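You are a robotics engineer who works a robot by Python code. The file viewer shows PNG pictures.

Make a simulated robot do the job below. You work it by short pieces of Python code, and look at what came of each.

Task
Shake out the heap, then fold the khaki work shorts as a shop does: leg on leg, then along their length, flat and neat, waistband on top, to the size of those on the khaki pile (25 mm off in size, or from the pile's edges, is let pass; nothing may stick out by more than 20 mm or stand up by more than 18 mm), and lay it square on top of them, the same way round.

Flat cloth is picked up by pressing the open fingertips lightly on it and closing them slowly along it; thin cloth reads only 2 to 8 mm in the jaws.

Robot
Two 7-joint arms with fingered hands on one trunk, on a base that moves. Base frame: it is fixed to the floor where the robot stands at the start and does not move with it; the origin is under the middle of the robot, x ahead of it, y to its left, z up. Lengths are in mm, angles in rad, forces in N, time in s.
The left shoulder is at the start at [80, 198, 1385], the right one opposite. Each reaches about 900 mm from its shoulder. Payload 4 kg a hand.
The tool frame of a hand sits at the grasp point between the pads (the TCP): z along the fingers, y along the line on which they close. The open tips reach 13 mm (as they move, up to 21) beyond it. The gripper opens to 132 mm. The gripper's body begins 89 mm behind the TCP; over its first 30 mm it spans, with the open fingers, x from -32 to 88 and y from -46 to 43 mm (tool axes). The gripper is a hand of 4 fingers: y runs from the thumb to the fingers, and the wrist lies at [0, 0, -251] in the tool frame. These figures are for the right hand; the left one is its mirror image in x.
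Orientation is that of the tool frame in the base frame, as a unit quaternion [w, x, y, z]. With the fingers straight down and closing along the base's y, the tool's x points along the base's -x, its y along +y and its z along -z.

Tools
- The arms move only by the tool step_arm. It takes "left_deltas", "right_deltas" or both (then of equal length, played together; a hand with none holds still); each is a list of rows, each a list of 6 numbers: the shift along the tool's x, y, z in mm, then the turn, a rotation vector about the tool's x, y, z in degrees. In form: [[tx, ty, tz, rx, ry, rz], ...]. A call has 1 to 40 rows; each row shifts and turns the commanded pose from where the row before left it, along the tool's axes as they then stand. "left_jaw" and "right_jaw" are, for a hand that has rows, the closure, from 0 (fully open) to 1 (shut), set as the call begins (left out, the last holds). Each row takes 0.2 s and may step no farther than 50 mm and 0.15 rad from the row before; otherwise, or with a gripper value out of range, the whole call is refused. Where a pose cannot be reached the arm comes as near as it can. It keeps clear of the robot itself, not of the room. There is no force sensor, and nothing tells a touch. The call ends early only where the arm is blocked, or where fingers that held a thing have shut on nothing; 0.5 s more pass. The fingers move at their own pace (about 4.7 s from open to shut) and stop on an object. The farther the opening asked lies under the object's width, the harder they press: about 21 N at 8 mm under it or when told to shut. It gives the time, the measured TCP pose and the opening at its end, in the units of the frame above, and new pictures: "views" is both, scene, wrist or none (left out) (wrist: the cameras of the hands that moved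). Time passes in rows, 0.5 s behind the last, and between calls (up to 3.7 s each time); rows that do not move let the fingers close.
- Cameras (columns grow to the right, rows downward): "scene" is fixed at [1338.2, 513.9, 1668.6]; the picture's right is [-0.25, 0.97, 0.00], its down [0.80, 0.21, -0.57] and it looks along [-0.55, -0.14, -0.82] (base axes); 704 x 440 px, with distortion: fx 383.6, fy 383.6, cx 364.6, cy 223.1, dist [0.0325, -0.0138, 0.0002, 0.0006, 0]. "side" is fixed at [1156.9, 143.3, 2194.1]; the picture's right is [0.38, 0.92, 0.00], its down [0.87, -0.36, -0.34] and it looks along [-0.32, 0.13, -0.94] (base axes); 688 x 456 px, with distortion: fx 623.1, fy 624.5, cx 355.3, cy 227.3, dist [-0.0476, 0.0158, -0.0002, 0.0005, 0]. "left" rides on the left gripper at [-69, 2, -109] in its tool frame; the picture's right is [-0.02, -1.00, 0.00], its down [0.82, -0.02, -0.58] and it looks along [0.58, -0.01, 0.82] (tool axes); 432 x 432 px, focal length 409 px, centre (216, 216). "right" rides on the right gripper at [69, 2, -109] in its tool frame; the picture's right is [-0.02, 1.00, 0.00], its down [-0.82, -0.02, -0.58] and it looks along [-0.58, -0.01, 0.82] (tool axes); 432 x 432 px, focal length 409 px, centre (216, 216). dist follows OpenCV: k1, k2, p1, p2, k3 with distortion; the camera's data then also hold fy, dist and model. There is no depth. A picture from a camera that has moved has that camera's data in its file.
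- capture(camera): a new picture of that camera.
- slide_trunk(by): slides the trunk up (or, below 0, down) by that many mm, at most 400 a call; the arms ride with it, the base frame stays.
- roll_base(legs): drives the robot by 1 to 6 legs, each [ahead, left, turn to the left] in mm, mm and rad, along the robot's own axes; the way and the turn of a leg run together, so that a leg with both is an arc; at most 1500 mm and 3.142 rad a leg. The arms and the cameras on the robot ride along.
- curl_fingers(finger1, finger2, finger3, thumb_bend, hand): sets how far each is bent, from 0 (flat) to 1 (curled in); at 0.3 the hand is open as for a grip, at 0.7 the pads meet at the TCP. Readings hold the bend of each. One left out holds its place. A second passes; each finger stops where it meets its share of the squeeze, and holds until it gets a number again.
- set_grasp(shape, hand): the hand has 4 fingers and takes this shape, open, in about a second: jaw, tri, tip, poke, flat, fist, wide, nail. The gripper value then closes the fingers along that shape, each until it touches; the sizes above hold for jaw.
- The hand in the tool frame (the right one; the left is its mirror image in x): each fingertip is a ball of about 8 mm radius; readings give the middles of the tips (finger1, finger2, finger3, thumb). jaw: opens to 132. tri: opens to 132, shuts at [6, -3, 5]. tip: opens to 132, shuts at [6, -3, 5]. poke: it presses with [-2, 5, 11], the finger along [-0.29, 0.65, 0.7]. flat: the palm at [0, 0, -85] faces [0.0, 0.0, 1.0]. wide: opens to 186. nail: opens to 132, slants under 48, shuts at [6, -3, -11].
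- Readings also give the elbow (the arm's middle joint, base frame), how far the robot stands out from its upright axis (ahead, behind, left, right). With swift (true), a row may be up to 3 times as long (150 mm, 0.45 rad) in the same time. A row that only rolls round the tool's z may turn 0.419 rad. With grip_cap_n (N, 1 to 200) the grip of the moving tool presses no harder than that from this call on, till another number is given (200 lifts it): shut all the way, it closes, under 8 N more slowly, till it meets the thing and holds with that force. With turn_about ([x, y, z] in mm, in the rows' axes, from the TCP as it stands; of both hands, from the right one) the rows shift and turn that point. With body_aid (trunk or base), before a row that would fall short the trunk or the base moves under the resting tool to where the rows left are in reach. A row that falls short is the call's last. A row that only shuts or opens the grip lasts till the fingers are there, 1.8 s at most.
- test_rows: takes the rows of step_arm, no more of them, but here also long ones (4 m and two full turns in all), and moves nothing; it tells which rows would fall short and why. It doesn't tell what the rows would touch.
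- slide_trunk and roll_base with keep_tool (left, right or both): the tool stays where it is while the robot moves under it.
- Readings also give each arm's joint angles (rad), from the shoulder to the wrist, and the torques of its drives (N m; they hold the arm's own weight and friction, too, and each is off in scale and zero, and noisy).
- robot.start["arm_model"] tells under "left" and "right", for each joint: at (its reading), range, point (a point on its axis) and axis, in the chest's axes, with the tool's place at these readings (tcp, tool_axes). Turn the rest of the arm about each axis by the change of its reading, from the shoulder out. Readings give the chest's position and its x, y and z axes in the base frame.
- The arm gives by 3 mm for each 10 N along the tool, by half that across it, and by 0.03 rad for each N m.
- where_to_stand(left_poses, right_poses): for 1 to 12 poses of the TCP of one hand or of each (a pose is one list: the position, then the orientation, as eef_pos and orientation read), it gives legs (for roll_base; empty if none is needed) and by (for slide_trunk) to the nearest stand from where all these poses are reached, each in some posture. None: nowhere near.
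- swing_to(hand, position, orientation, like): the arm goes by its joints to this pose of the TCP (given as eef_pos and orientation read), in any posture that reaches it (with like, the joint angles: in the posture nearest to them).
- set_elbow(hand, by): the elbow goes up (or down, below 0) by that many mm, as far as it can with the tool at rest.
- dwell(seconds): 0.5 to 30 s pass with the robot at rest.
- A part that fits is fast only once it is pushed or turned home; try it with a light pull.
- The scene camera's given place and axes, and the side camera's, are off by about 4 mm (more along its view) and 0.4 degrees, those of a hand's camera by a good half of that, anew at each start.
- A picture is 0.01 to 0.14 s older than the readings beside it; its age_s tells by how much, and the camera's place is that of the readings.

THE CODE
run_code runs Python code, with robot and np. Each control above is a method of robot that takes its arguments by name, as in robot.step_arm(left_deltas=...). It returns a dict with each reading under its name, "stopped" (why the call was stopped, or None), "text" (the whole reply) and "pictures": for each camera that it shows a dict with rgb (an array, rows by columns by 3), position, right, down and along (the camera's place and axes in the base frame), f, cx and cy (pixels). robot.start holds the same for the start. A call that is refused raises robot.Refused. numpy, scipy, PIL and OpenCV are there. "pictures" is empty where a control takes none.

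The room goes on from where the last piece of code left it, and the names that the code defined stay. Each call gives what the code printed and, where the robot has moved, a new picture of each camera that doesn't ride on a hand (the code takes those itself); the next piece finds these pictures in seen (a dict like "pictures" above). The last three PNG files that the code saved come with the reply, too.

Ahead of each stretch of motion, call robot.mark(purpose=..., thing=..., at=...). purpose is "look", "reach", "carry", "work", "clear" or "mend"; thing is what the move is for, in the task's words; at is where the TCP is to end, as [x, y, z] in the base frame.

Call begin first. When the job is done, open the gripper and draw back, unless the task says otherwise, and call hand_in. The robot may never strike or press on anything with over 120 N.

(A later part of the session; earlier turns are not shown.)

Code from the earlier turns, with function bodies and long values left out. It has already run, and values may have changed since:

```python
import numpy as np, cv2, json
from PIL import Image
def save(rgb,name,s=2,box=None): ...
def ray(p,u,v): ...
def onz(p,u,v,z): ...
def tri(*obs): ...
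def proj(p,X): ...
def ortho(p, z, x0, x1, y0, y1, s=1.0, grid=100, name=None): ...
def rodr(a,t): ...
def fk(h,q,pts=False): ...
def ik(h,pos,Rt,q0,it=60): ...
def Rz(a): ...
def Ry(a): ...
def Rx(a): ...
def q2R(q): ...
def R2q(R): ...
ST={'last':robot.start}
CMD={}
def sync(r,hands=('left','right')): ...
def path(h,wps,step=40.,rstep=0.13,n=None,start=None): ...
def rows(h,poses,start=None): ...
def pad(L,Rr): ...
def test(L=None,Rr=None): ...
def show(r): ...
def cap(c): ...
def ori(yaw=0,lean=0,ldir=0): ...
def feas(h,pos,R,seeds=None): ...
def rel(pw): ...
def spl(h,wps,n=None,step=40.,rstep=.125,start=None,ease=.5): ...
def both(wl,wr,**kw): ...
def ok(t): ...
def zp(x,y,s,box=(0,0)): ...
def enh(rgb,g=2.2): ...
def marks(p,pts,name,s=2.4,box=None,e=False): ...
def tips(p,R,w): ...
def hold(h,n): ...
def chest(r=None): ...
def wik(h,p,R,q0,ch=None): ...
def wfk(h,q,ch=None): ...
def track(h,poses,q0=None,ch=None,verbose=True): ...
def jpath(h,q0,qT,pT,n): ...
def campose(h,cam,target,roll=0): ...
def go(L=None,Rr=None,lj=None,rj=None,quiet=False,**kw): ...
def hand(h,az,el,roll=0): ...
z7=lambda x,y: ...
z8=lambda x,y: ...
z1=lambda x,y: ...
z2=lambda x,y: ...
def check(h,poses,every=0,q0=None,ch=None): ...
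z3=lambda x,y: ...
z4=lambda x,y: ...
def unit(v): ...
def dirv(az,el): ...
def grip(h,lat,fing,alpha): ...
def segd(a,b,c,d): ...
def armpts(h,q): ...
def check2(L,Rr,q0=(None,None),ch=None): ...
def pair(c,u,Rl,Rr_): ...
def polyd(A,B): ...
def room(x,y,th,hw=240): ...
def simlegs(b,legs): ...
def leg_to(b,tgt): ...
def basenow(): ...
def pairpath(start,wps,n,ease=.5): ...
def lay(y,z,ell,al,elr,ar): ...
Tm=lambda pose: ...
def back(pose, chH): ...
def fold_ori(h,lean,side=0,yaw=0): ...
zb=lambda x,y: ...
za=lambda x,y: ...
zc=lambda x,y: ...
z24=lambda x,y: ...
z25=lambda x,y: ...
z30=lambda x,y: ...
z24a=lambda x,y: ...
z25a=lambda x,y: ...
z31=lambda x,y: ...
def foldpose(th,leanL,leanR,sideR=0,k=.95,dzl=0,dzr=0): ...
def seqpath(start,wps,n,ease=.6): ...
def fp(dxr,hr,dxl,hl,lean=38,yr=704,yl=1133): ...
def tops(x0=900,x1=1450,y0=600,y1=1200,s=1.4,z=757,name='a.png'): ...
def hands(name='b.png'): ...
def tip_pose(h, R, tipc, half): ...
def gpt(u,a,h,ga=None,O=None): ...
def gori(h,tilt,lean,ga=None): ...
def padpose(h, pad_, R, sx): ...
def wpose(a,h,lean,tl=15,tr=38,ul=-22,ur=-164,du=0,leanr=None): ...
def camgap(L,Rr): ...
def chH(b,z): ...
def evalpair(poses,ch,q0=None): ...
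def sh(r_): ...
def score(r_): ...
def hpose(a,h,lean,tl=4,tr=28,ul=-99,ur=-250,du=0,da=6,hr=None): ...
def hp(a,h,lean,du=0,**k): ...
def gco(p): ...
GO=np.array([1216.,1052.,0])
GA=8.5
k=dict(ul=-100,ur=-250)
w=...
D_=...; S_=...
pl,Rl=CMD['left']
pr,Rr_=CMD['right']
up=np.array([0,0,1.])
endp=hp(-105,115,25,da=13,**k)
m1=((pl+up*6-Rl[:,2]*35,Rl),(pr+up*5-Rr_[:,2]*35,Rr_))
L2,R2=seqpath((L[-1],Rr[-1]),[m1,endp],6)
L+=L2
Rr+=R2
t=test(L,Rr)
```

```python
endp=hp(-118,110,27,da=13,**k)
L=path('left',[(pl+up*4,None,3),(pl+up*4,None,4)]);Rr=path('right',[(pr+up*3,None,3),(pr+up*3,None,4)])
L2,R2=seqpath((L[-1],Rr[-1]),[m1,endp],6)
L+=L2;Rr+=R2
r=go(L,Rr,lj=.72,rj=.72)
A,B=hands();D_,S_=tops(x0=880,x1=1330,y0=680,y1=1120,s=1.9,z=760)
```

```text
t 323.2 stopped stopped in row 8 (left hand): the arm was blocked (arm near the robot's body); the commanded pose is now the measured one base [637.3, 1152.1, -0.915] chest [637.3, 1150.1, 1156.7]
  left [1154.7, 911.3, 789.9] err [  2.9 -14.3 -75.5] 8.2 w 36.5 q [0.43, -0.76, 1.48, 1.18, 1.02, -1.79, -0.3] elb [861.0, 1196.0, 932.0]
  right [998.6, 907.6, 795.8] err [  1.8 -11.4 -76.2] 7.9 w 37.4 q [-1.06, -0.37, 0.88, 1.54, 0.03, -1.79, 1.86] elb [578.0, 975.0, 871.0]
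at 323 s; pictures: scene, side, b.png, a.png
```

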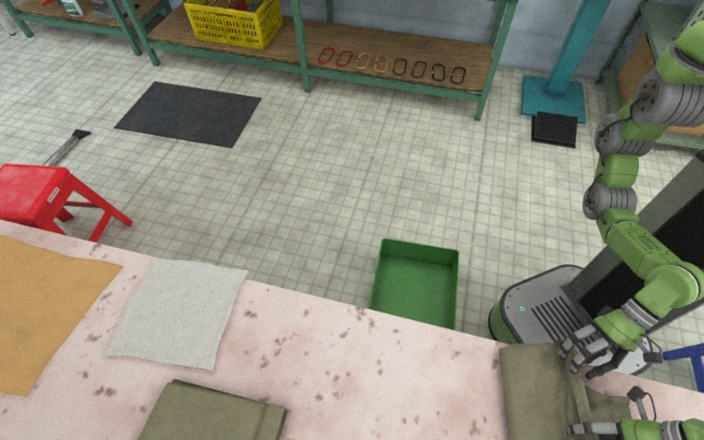

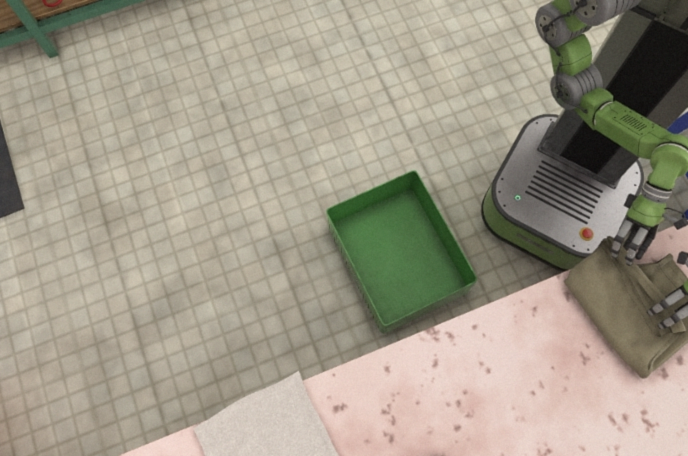

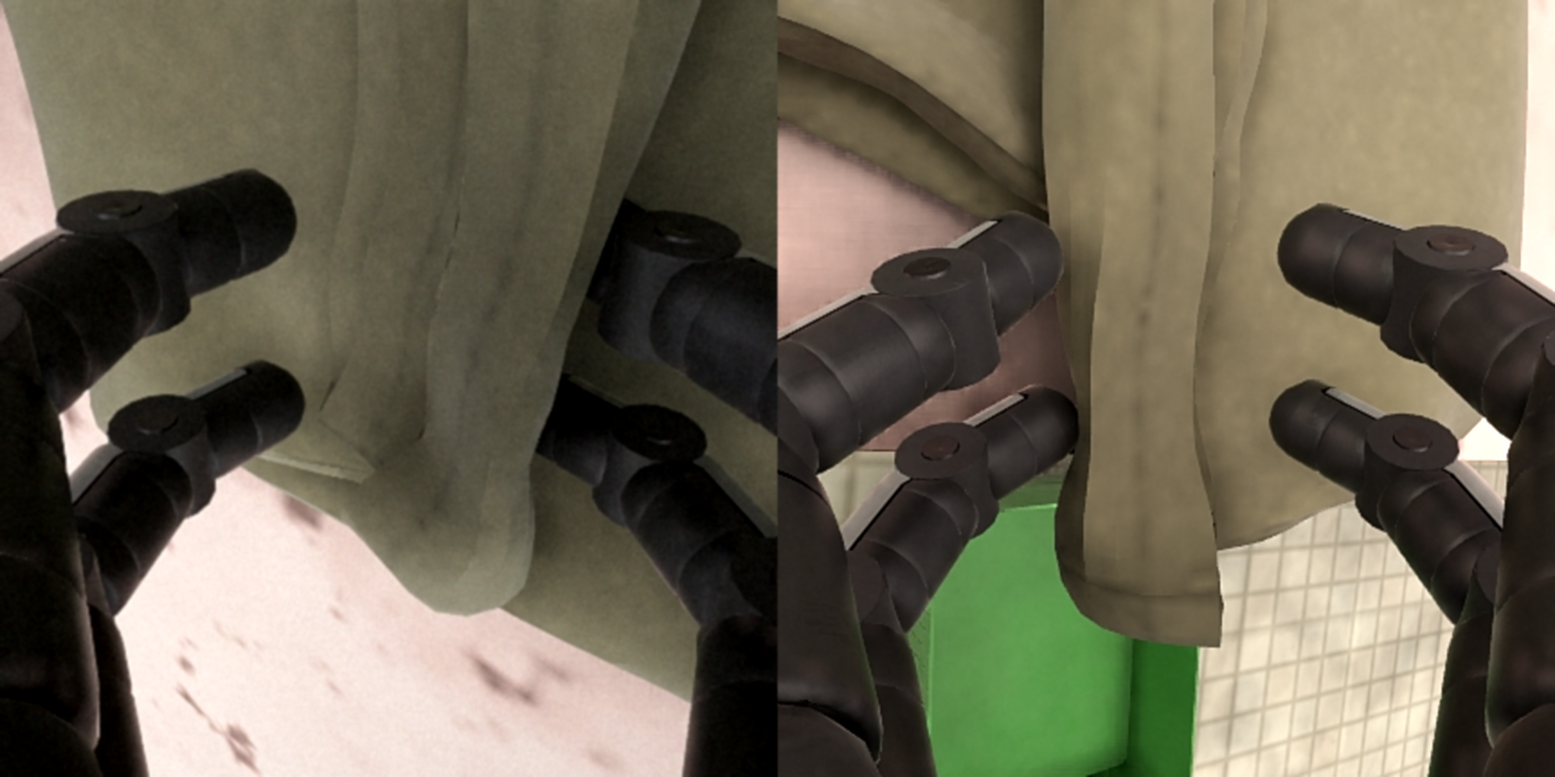

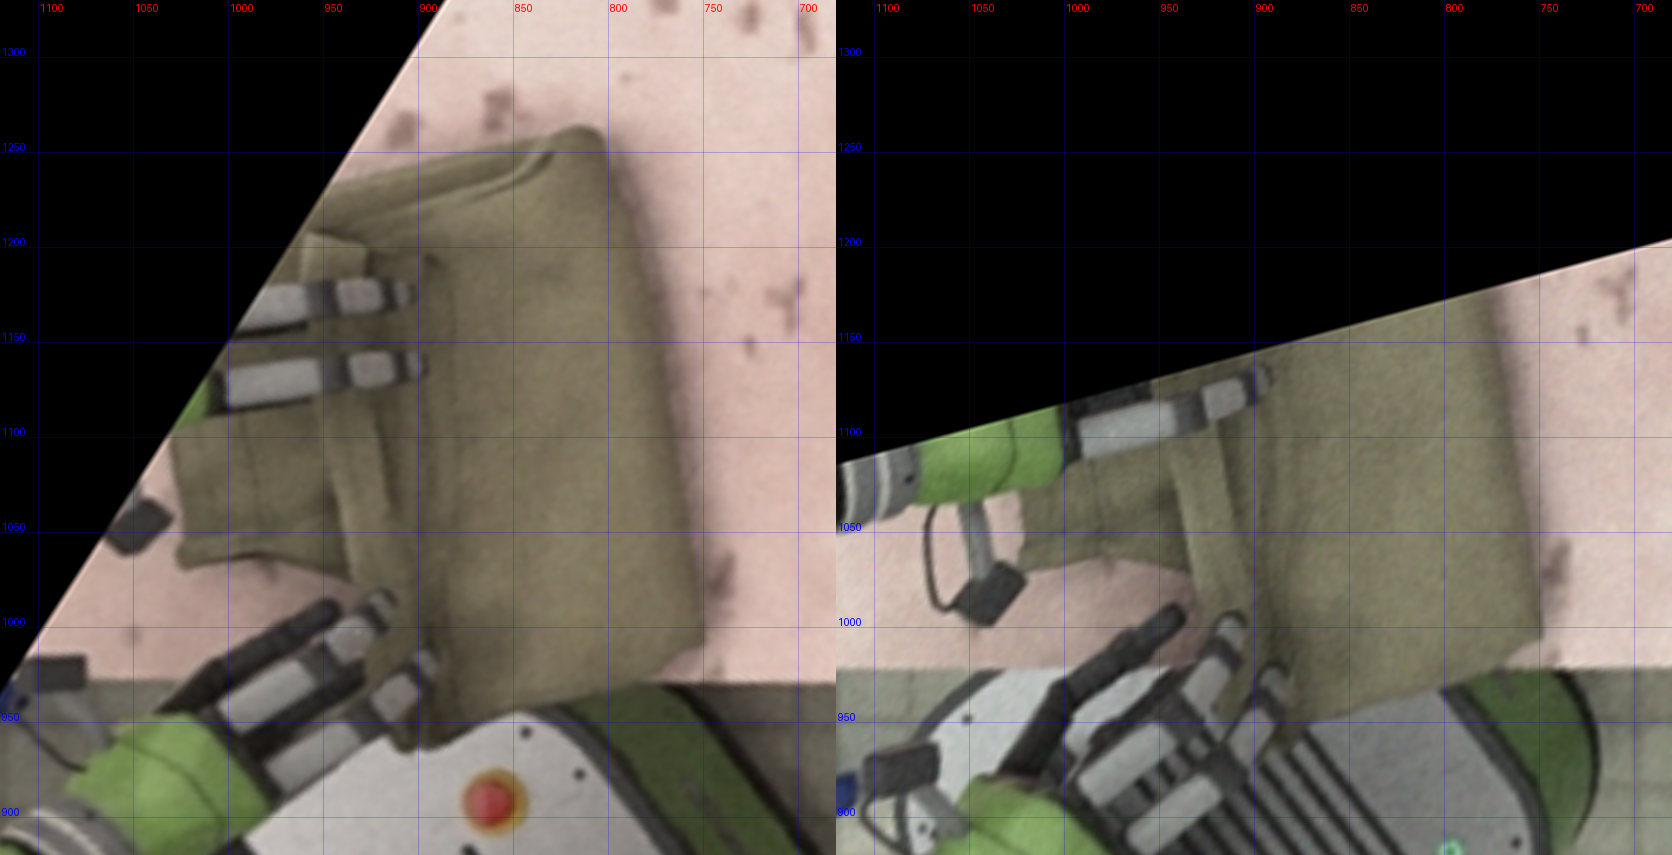

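```python
d=Rz(52.4)@Rz(GA)@np.array([0,55.,0])
robot.mark(purpose='clear',thing='khaki work shorts',at=(CMD['left'][0]+Rz(GA)@np.array([0,55.,0])).round().tolist())
r=robot.roll_base(legs=[[float(d[0]),float(d[1]),0]]);ST['last']=r;sync(r);show(r)
A,B=hands();D_,S_=tops(x0=880,x1=1330,y0=680,y1=1120,s=1.9,z=760)
```

```text
t 324.1 stopped stopped in leg 1: the robot was blocked (arm near the robot's body); the commanded pose is now the measured one base [637.3, 1152.1, -0.915] chest [637.1, 1150.2, 1156.3]
  left [1154.6, 910.8, 790.0] err [0. 0. 0.] 0.0 w 36.5 q [0.43, -0.75, 1.46, 1.19, 1.03, -1.8, -0.29] elb [861.0, 1196.0, 930.0]
  right [998.6, 907.1, 795.1] err [0. 0. 0.] 0.0 w 37.6 q [-1.06, -0.38, 0.89, 1.54, 0.03, -1.79, 1.86] elb [577.0, 975.0, 871.0]
at 324 s; pictures: scene, side, b.png, a.png
```

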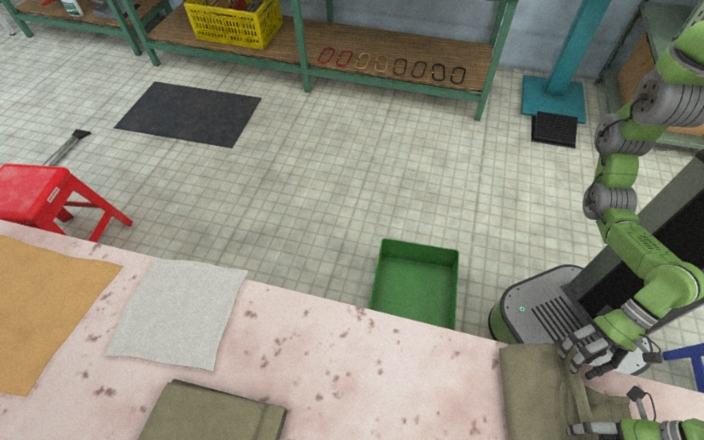

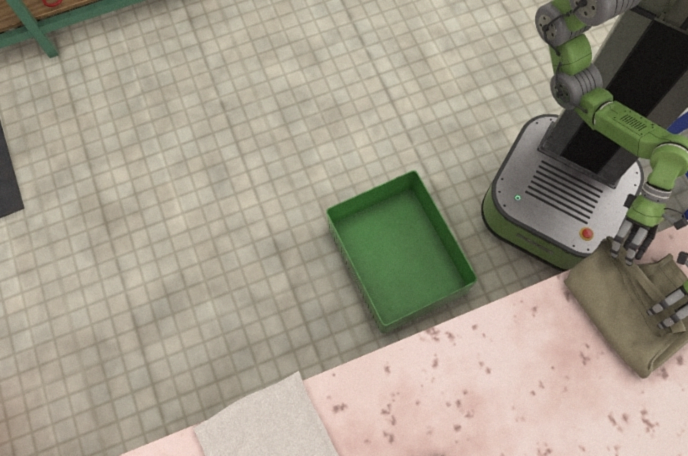

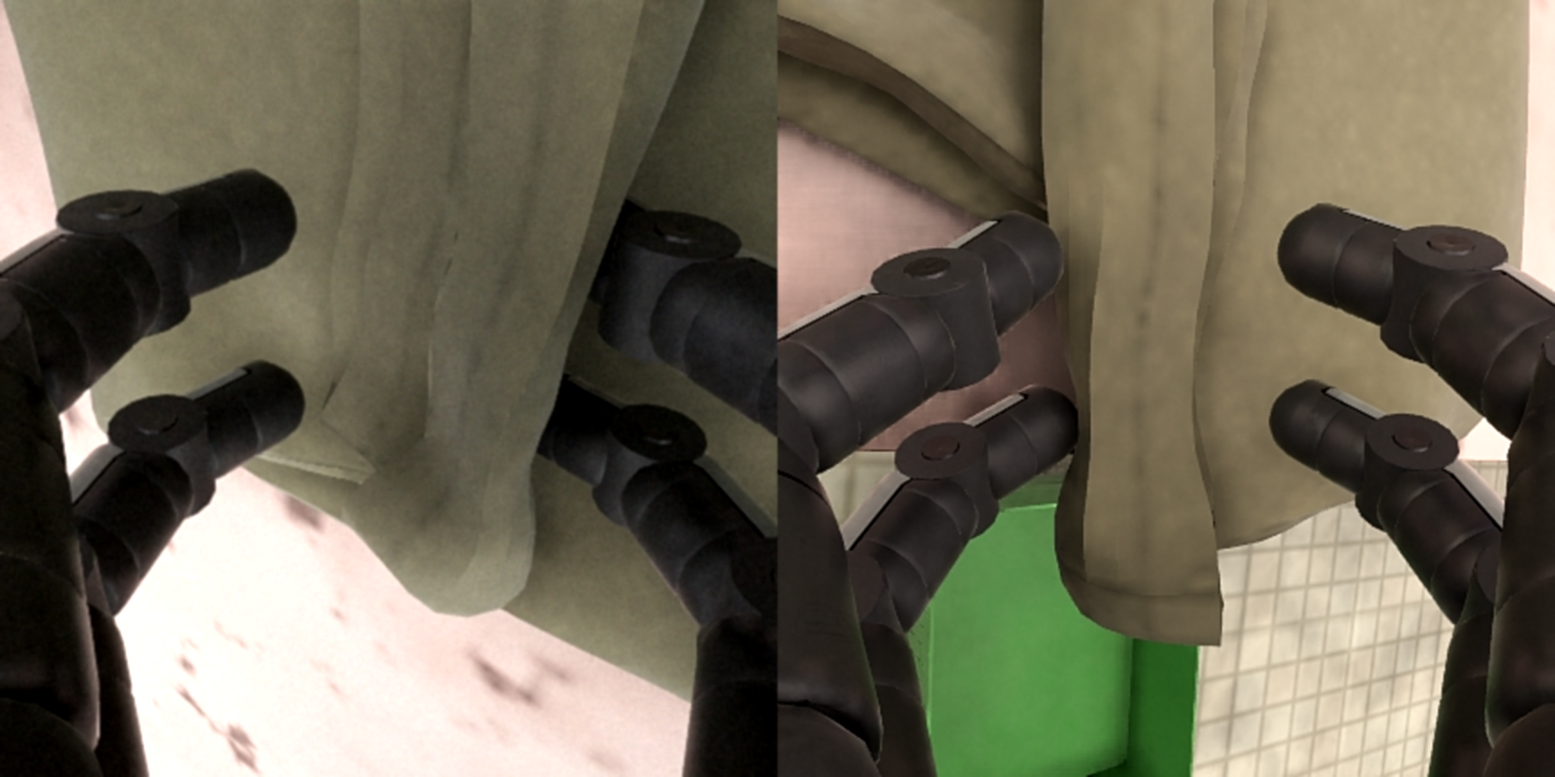

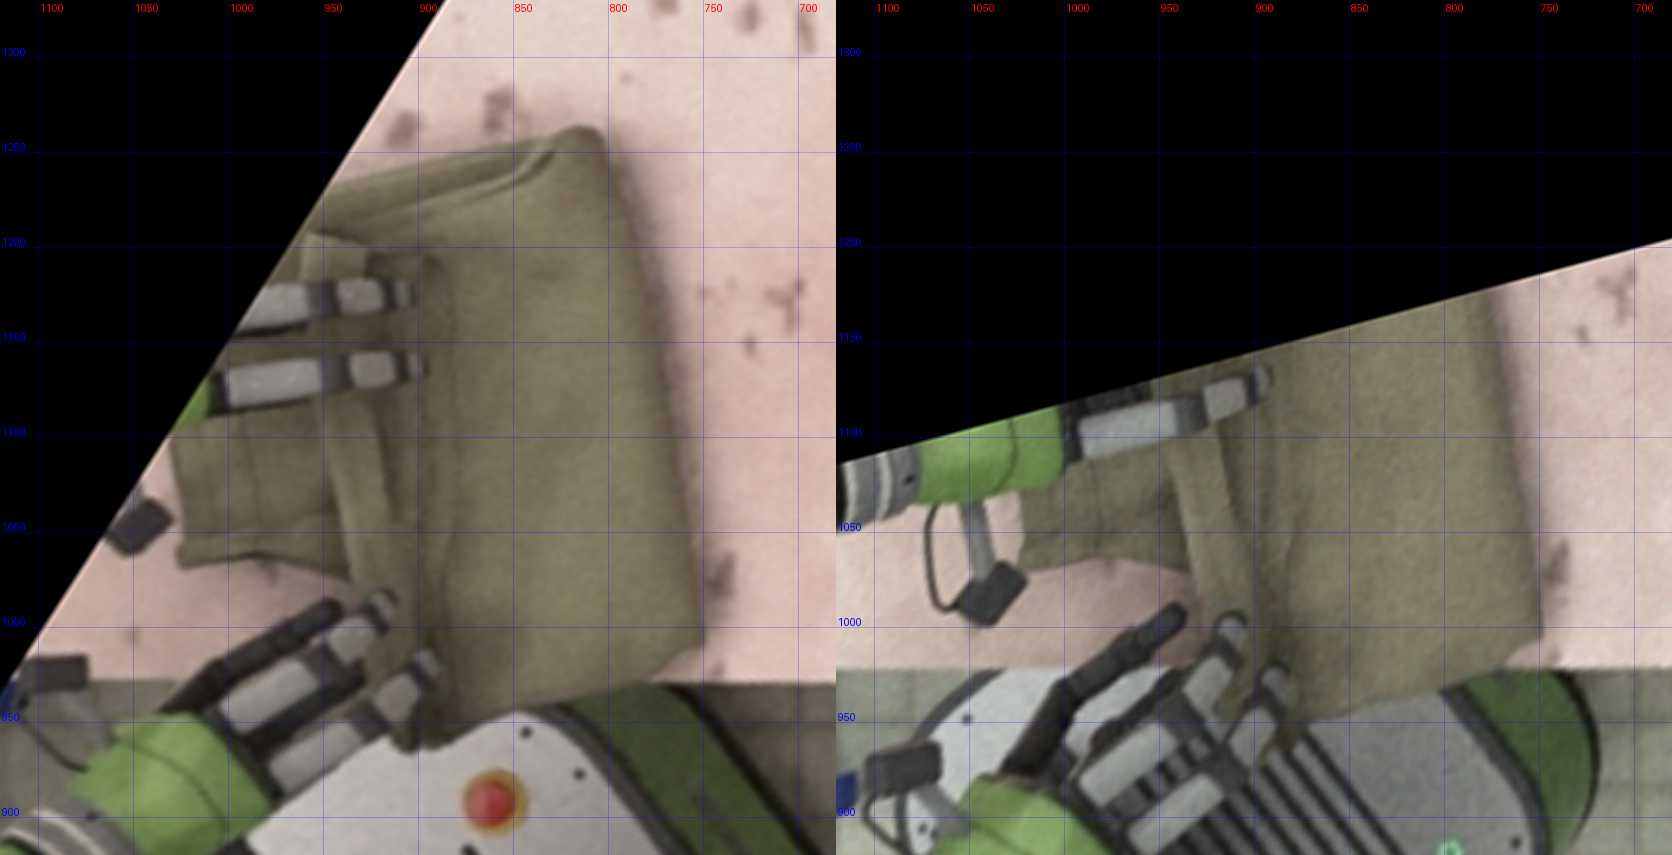

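```python
for h in('left','right'): print(h,gco(CMD[h][0]+CMD[h][1]@np.array([-18,0,5.])))
w=[hp(-126,33,26,da=13,**k),hp(-105,30,14,da=13,**k),hp(-82,29,8,da=13,**k)]
L,Rr=seqpath((CMD['left'],CMD['right']),w,8)
QL,QR=check2(L,Rr)
for h,Q in(('left',QL),('right',QR)):
    print(h,[(int(fk(h,q,True)[2][2][0]),int(fk(h,q,True)[2][3][0]),round(q[2],2)) for q in [np.array(ST['last'][h+'_joint angles'])]+list(Q)])
t=test(L,Rr)
```

```text
left [ -99. -134.  786.]
right [-250. -119.  785.]
left n 8 maxerr 0.5 elbow x min 105 j3 x min -23 wrist dist 363..383 j5 0.90..1.01 j6 -2.27..-1.84 j7 -0.26..0.05 end [ 0.29 -0.62  1.64  0.9   0.9  -2.27  0.05]
right n 8 maxerr 0.5 elbow x min 105 j3 x min 38 wrist dist 373..382 j5 0.08..0.59 j6 -1.95..-1.80 j7 1.86..2.00 end [-0.91 -0.4   1.03  1.47  0.59 -1.95  2.  ]
arm gap [155, 154, 154, 155] hand dist 155..155
left [(-25, 99, np.float64(1.46)), (-23, 105, np.float64(1.48)), (-22, 111, np.float64(1.5)), (-20, 118, np.float64(1.53)), (-18, 127, np.float64(1.56)), (-15, 134, np.float64(1.58)), (-14, 139, np.float64(1.61)), (-14, 140, np.float64(1.63)), (-14, 140, np.float64(1.64))]
right [(48, 103, np.float64(0.89)), (47, 105, np.float64(0.9)), (46, 107, np.float64(0.92)), (44, 110, np.float64(0.94)), (42, 113, np.float64(0.96)), (41, 115, np.float64(0.98)), (39, 117, np.float64(1.0)), (39, 117, np.float64(1.02)), (38, 117, np.float64(1.03))]
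every row is in reach
left fingertips at the last pose, as now bent (base frame): [[1133.0, 930.0, 784.0], [1169.0, 936.0, 785.0], [1161.0, 989.0, 777.0], [1125.0, 983.0, 775.0]]
right fingertips at the last pose, as now bent (base frame): [[1014.0, 928.0, 800.0], [983.0, 920.0, 783.0], [975.0, 973.0, 776.0], [1006.0, 979.0, 793.0]]
at 324 s; pictures: scene, side
```

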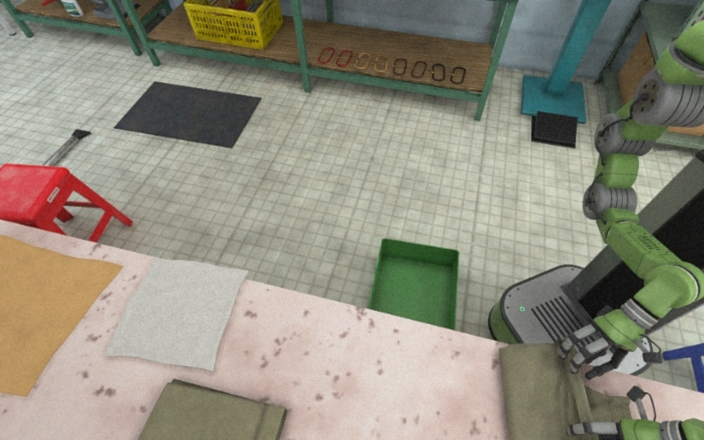

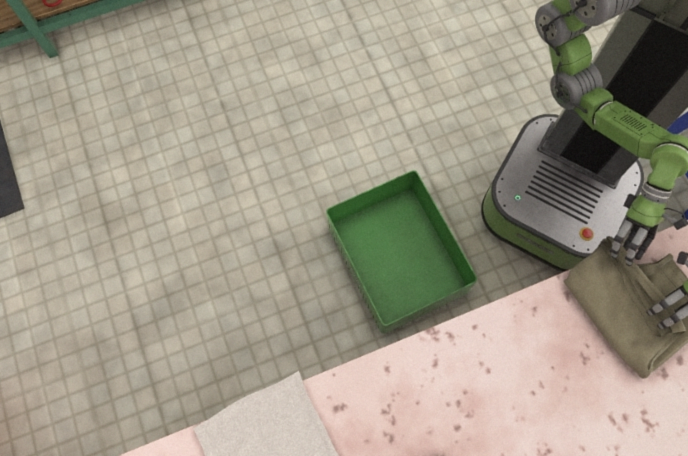

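```python
w=[hp(-126,33,25,da=13,**k),hp(-107,30,12,da=13,**k),hp(-86,29.5,4,da=13,**k)]
L,Rr=seqpath((CMD['left'],CMD['right']),w,8)
robot.mark(purpose='work',thing='khaki work shorts',at=w[-1][0][0].round().tolist())
r=go(L,Rr)
A,B=hands();D_,S_=tops(x0=880,x1=1330,y0=680,y1=1120,s=1.9,z=760)
```

```text
t 326.3 stopped None base [637.3, 1152.1, -0.915] chest [637.5, 1149.7, 1158.2]
  left [1147.9, 955.3, 786.3] err [0.5 0.1 0.8] 0.3 w 36.5 q [0.25, -0.49, 1.5, 0.97, 0.97, -2.44, 0.2] elb [905.0, 1156.0, 950.9]
  right [992.5, 945.7, 793.2] err [-0.3 -0.   0.4] 0.3 w 37.6 q [-0.86, -0.39, 1.03, 1.47, 0.68, -1.97, 2.0] elb [592.0, 963.0, 890.0]
at 327 s; pictures: scene, side, b.png, a.png
```

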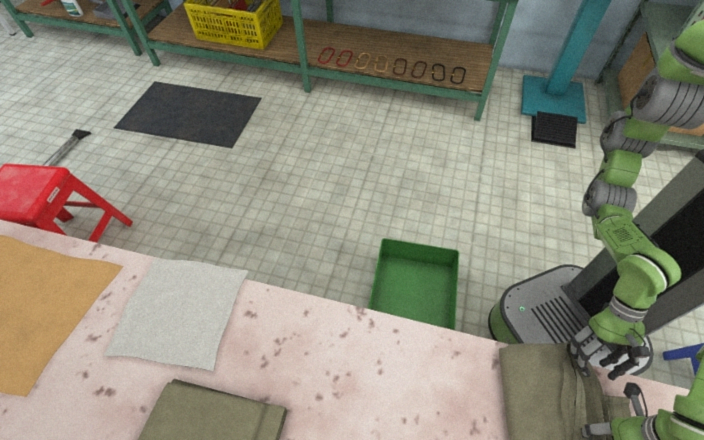

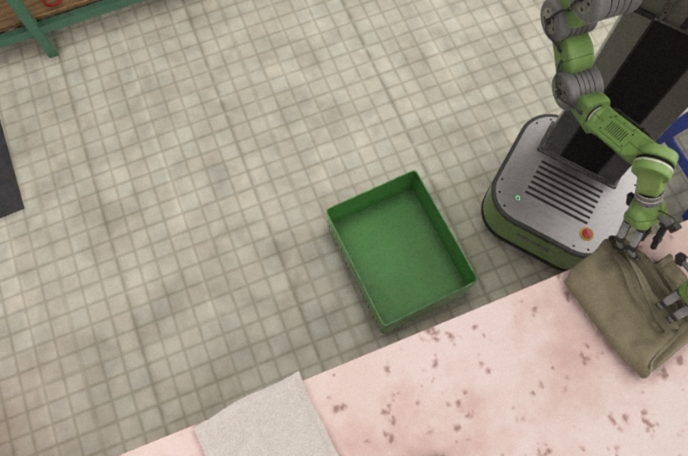

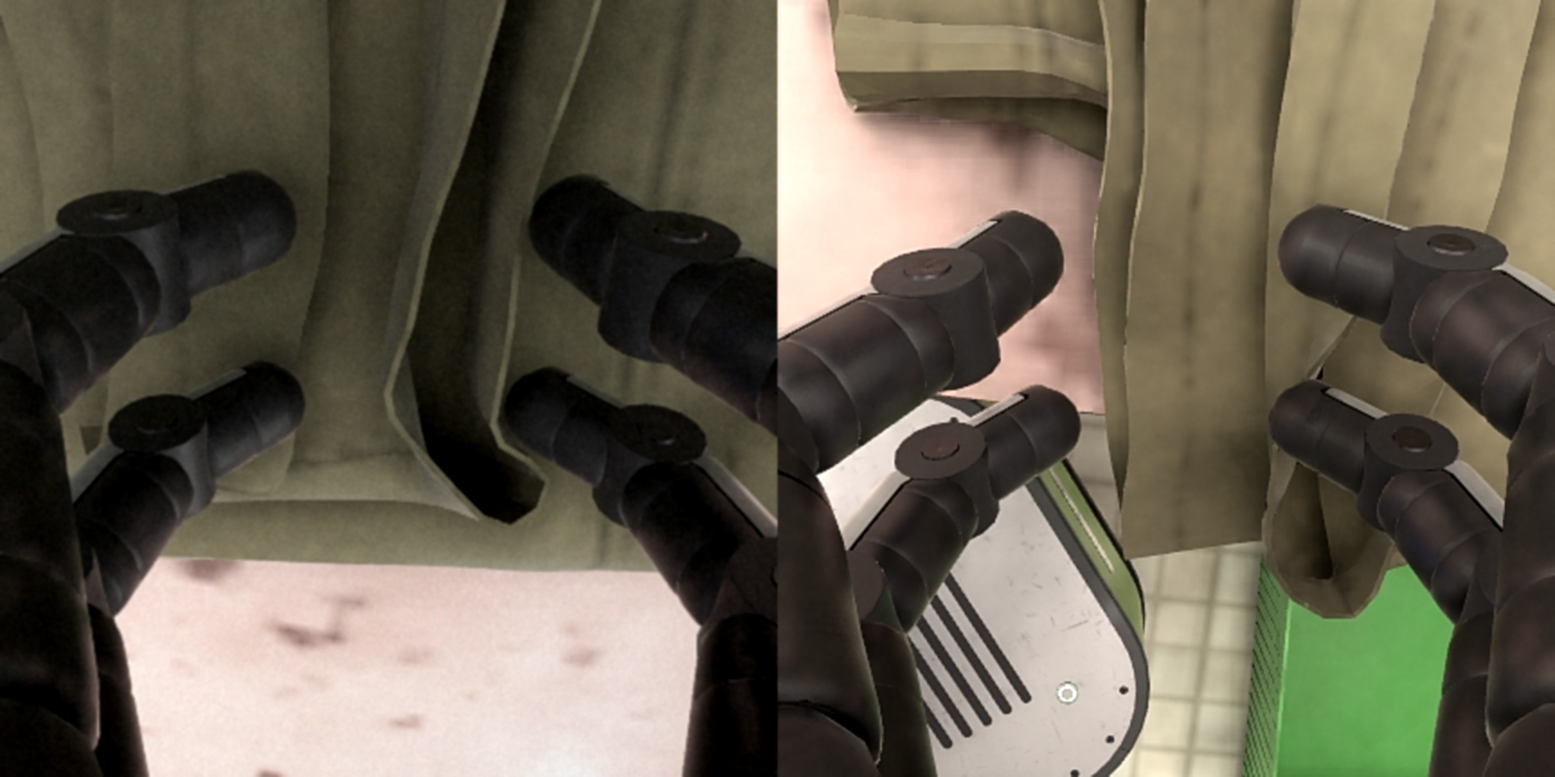

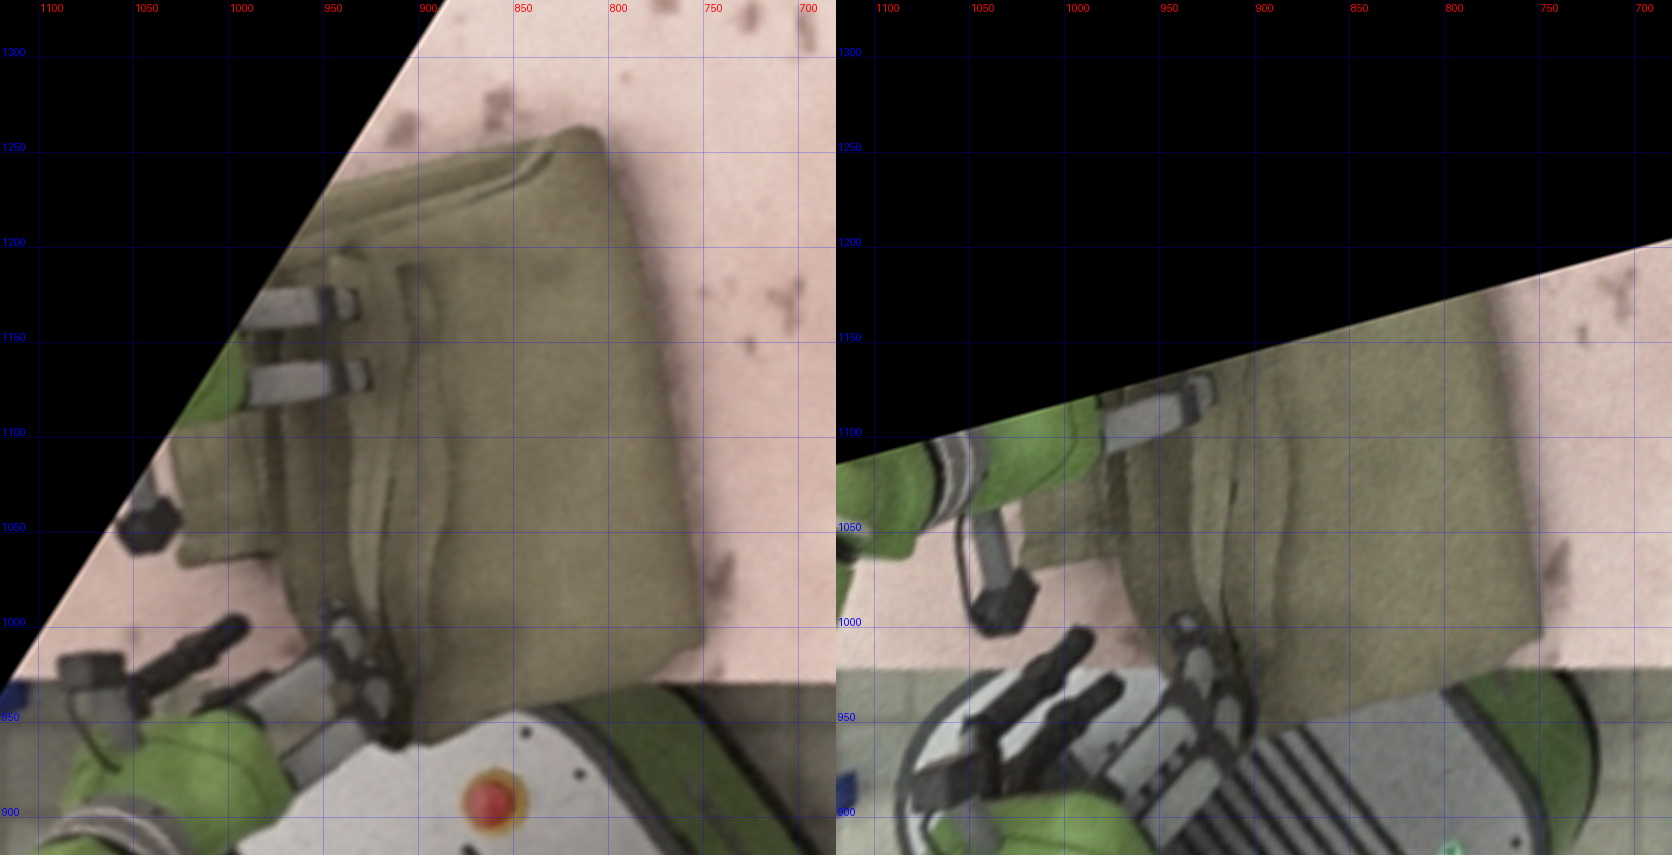

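```python
w=[hp(-76,48,0,da=13,**k),hp(-85,85,0,da=13,**k),hp(-140,115,0,da=10,**k)]
L,Rr=seqpath((CMD['left'],CMD['right']),w,7)
QL,QR=check2(L,Rr)
for h,Q in(('left',QL),('right',QR)):
    print(h,[(int(fk(h,q,True)[2][2][0]),int(fk(h,q,True)[2][3][0]),round(float(q[2]),2)) for q in [np.array(ST['last'][h+'_joint angles'])]+list(Q)])
t=test(L,Rr)
if ok(t):
    robot.mark(purpose='clear',thing='khaki work shorts',at=w[-1][0][0].round().tolist())
    r=go(L,Rr)
    A,B=hands();D_,S_=tops(x0=880,x1=1330,y0=680,y1=1120,s=1.9,z=765)
```

```text
left n 7 maxerr 1.6 elbow x min 162 j3 x min 2 wrist dist 395..434 j5 1.00..1.25 j6 -2.84..-2.52 j7 0.25..0.62 end [ 0.14 -0.14  1.59  0.61  1.24 -2.83  0.62]
right n 7 maxerr 0.5 elbow x min 125 j3 x min 36 wrist dist 361..374 j5 0.75..1.02 j6 -2.28..-2.02 j7 2.04..2.13 end [-0.66 -0.28  1.25  1.3   1.02 -2.28  2.08]
arm gap [155, 155, 155, 155] hand dist 154..155
left [(1, 157, 1.5), (2, 162, 1.55), (4, 167, 1.62), (10, 176, 1.64), (19, 187, 1.64), (31, 200, 1.64), (44, 213, 1.63), (56, 225, 1.59)]
right [(36, 121, 1.03), (36, 125, 1.07), (36, 129, 1.11), (36, 136, 1.17), (37, 143, 1.21), (38, 151, 1.24), (40, 160, 1.25), (42, 168, 1.25)]
every row is in reach
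left fingertips at the last pose, as now bent (base frame): [[1142.0, 873.0, 866.0], [1177.0, 878.0, 867.0], [1169.0, 931.0, 867.0], [1133.0, 926.0, 865.0]]
right fingertips at the last pose, as now bent (base frame): [[1023.0, 865.0, 882.0], [992.0, 860.0, 866.0], [984.0, 913.0, 866.0], [1015.0, 918.0, 882.0]]
t 328.7 stopped None base [637.3, 1152.1, -0.915] chest [637.8, 1149.3, 1159.8]
  left [1155.6, 901.3, 871.0] err [ 0.1 -0.1  0. ] 0.3 w 36.5 q [0.13, -0.15, 1.59, 0.63, 1.25, -2.84, 0.63] elb [945.0, 1103.0, 1008.0]
  right [1001.1, 888.4, 878.9] err [-0.3 -0.1  0.5] 0.2 w 37.6 q [-0.66, -0.27, 1.22, 1.33, 1.03, -2.3, 2.09] elb [637.0, 938.0, 930.0]
at 329 s; pictures: scene, side, b.png, a.png
```

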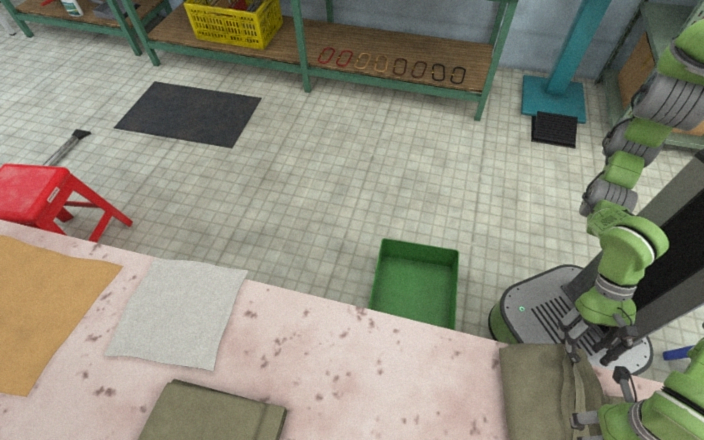

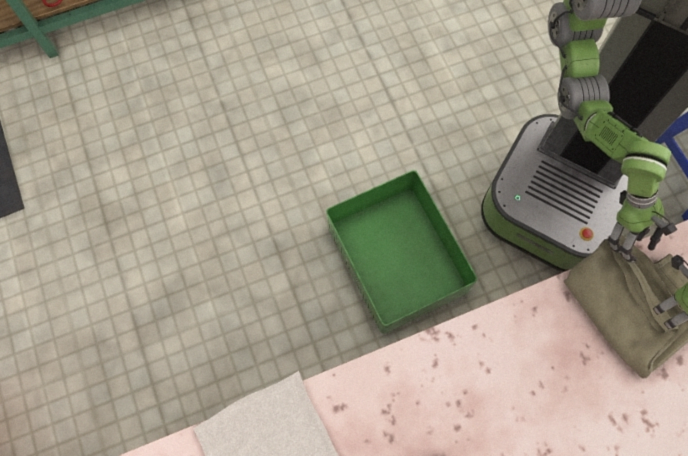

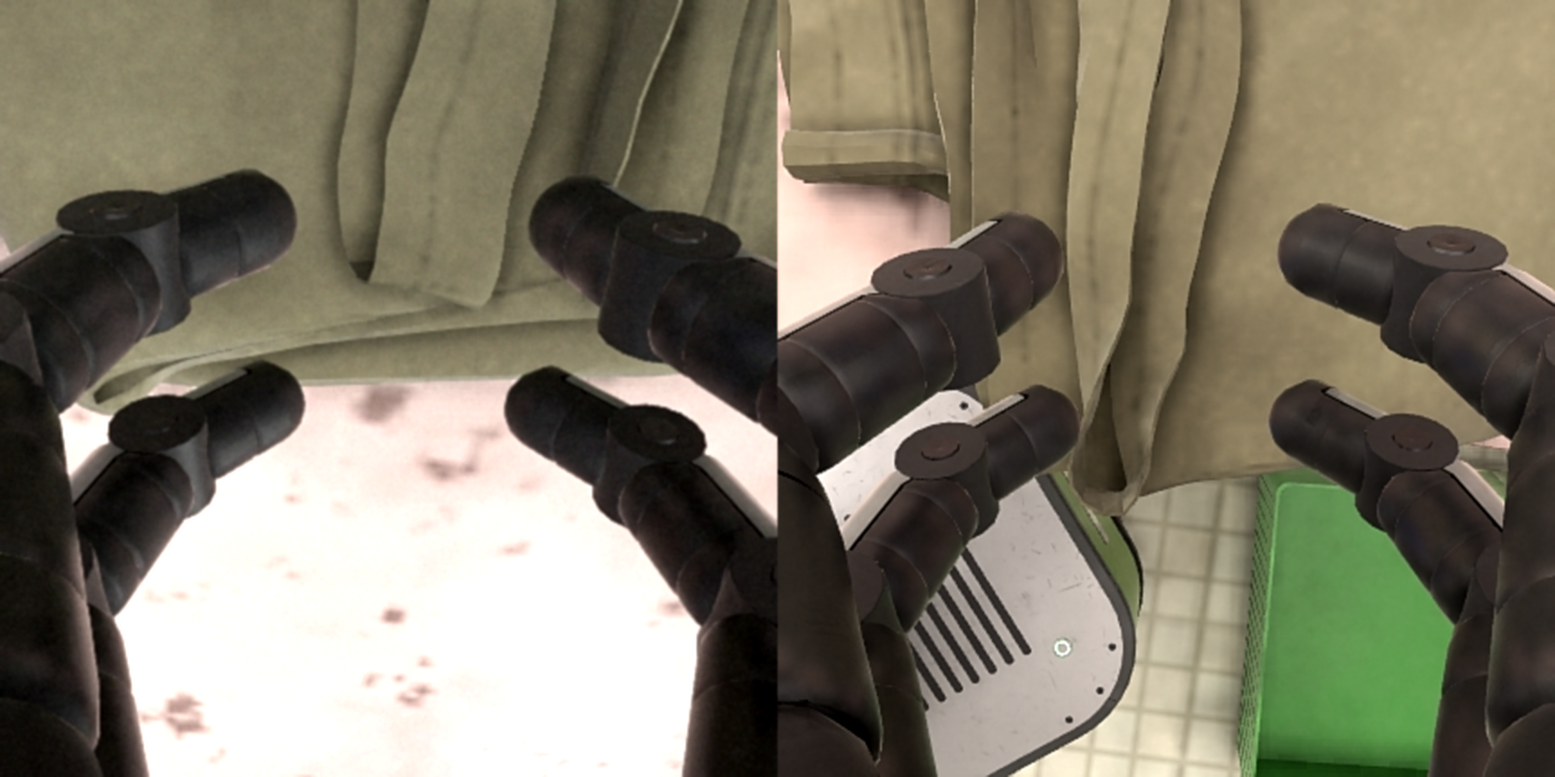

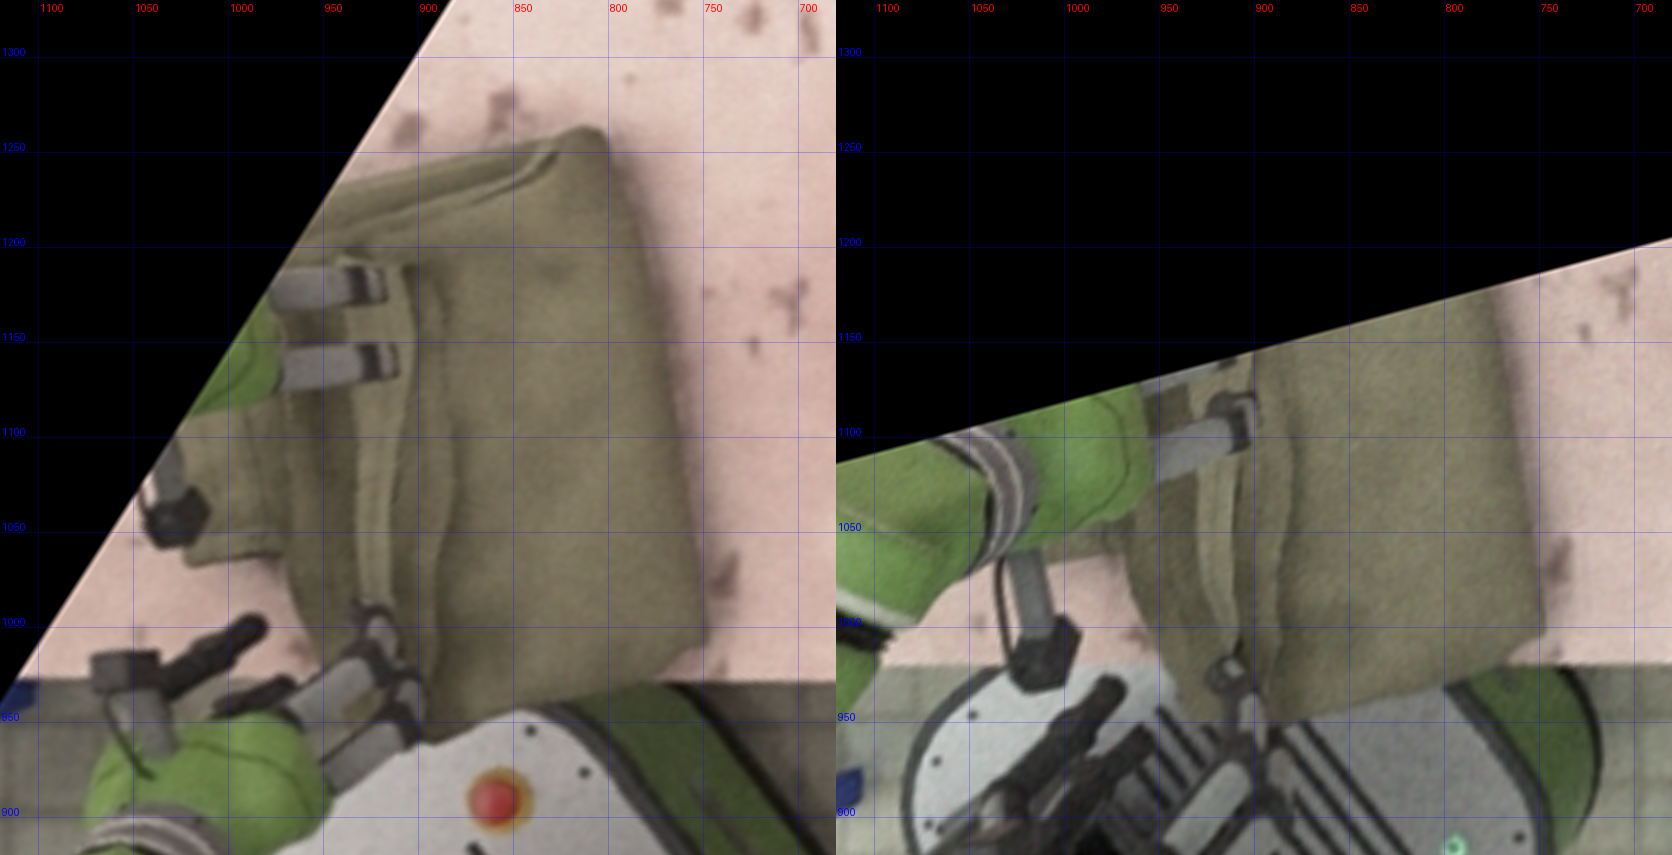

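```python
zs=(765,775,785)
ims=[np.hstack([ortho(p,z,920,1260,840,1000,2.2,grid=20) for p in (A,B,D_,S_)]) for z in (770,)]
Image.fromarray(enh(np.vstack(ims),1.5)).save('a.png')
print(A['position'],B['position'])
for z in zs:
    print(z,'L',[onz(A,*zp(x,y,1.8),z).round(0).tolist() for x,y in [(350,5),(338,170),(355,280),(386,140),(372,278),(550,5),(505,230),(485,305)]])
    print(z,'R',[onz(B,*zp(x-777.6,y,1.8),z).round(0).tolist() for x,y in [(1243,50),(1205,220),(1185,350),(1140,480),(1165,50),(1135,230),(1080,50),(1068,280),(1110,515)]])
save(enh(D_['rgb'],2),'b.png',11,(560,230,688,350))
```

```text
[1085.2  887.7  977.9] [1011.5  887.9 1007.9]
765 L [[1122.0, 884.0, 765.0], [1166.0, 886.0, 765.0], [1201.0, 897.0, 765.0], [1154.0, 899.0, 765.0], [1199.0, 902.0, 765.0], [1112.0, 935.0, 765.0], [1175.0, 940.0, 765.0], [1203.0, 941.0, 765.0]]
765 R [[1090.0, 876.0, 765.0], [1036.0, 881.0, 765.0], [994.0, 882.0, 765.0], [948.0, 892.0, 765.0], [1087.0, 901.0, 765.0], [1030.0, 903.0, 765.0], [1083.0, 927.0, 765.0], [1012.0, 923.0, 765.0], [935.0, 900.0, 765.0]]
775 L [[1120.0, 884.0, 775.0], [1162.0, 886.0, 775.0], [1195.0, 896.0, 775.0], [1151.0, 898.0, 775.0], [1194.0, 901.0, 775.0], [1111.0, 933.0, 775.0], [1171.0, 938.0, 775.0], [1197.0, 938.0, 775.0]]
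775 R [[1086.0, 877.0, 775.0], [1035.0, 882.0, 775.0], [994.0, 883.0, 775.0], [951.0, 892.0, 775.0], [1083.0, 900.0, 775.0], [1030.0, 903.0, 775.0], [1080.0, 926.0, 775.0], [1012.0, 922.0, 775.0], [938.0, 900.0, 775.0]]
785 L [[1118.0, 884.0, 785.0], [1158.0, 886.0, 785.0], [1190.0, 896.0, 785.0], [1148.0, 898.0, 785.0], [1188.0, 901.0, 785.0], [1110.0, 930.0, 785.0], [1167.0, 935.0, 785.0], [1192.0, 936.0, 785.0]]
785 R [[1083.0, 877.0, 785.0], [1034.0, 882.0, 785.0], [995.0, 883.0, 785.0], [953.0, 891.0, 785.0], [1080.0, 900.0, 785.0], [1029.0, 902.0, 785.0], [1077.0, 924.0, 785.0], [1012.0, 920.0, 785.0], [941.0, 899.0, 785.0]]
at 329 s; pictures: a.png, b.png
```

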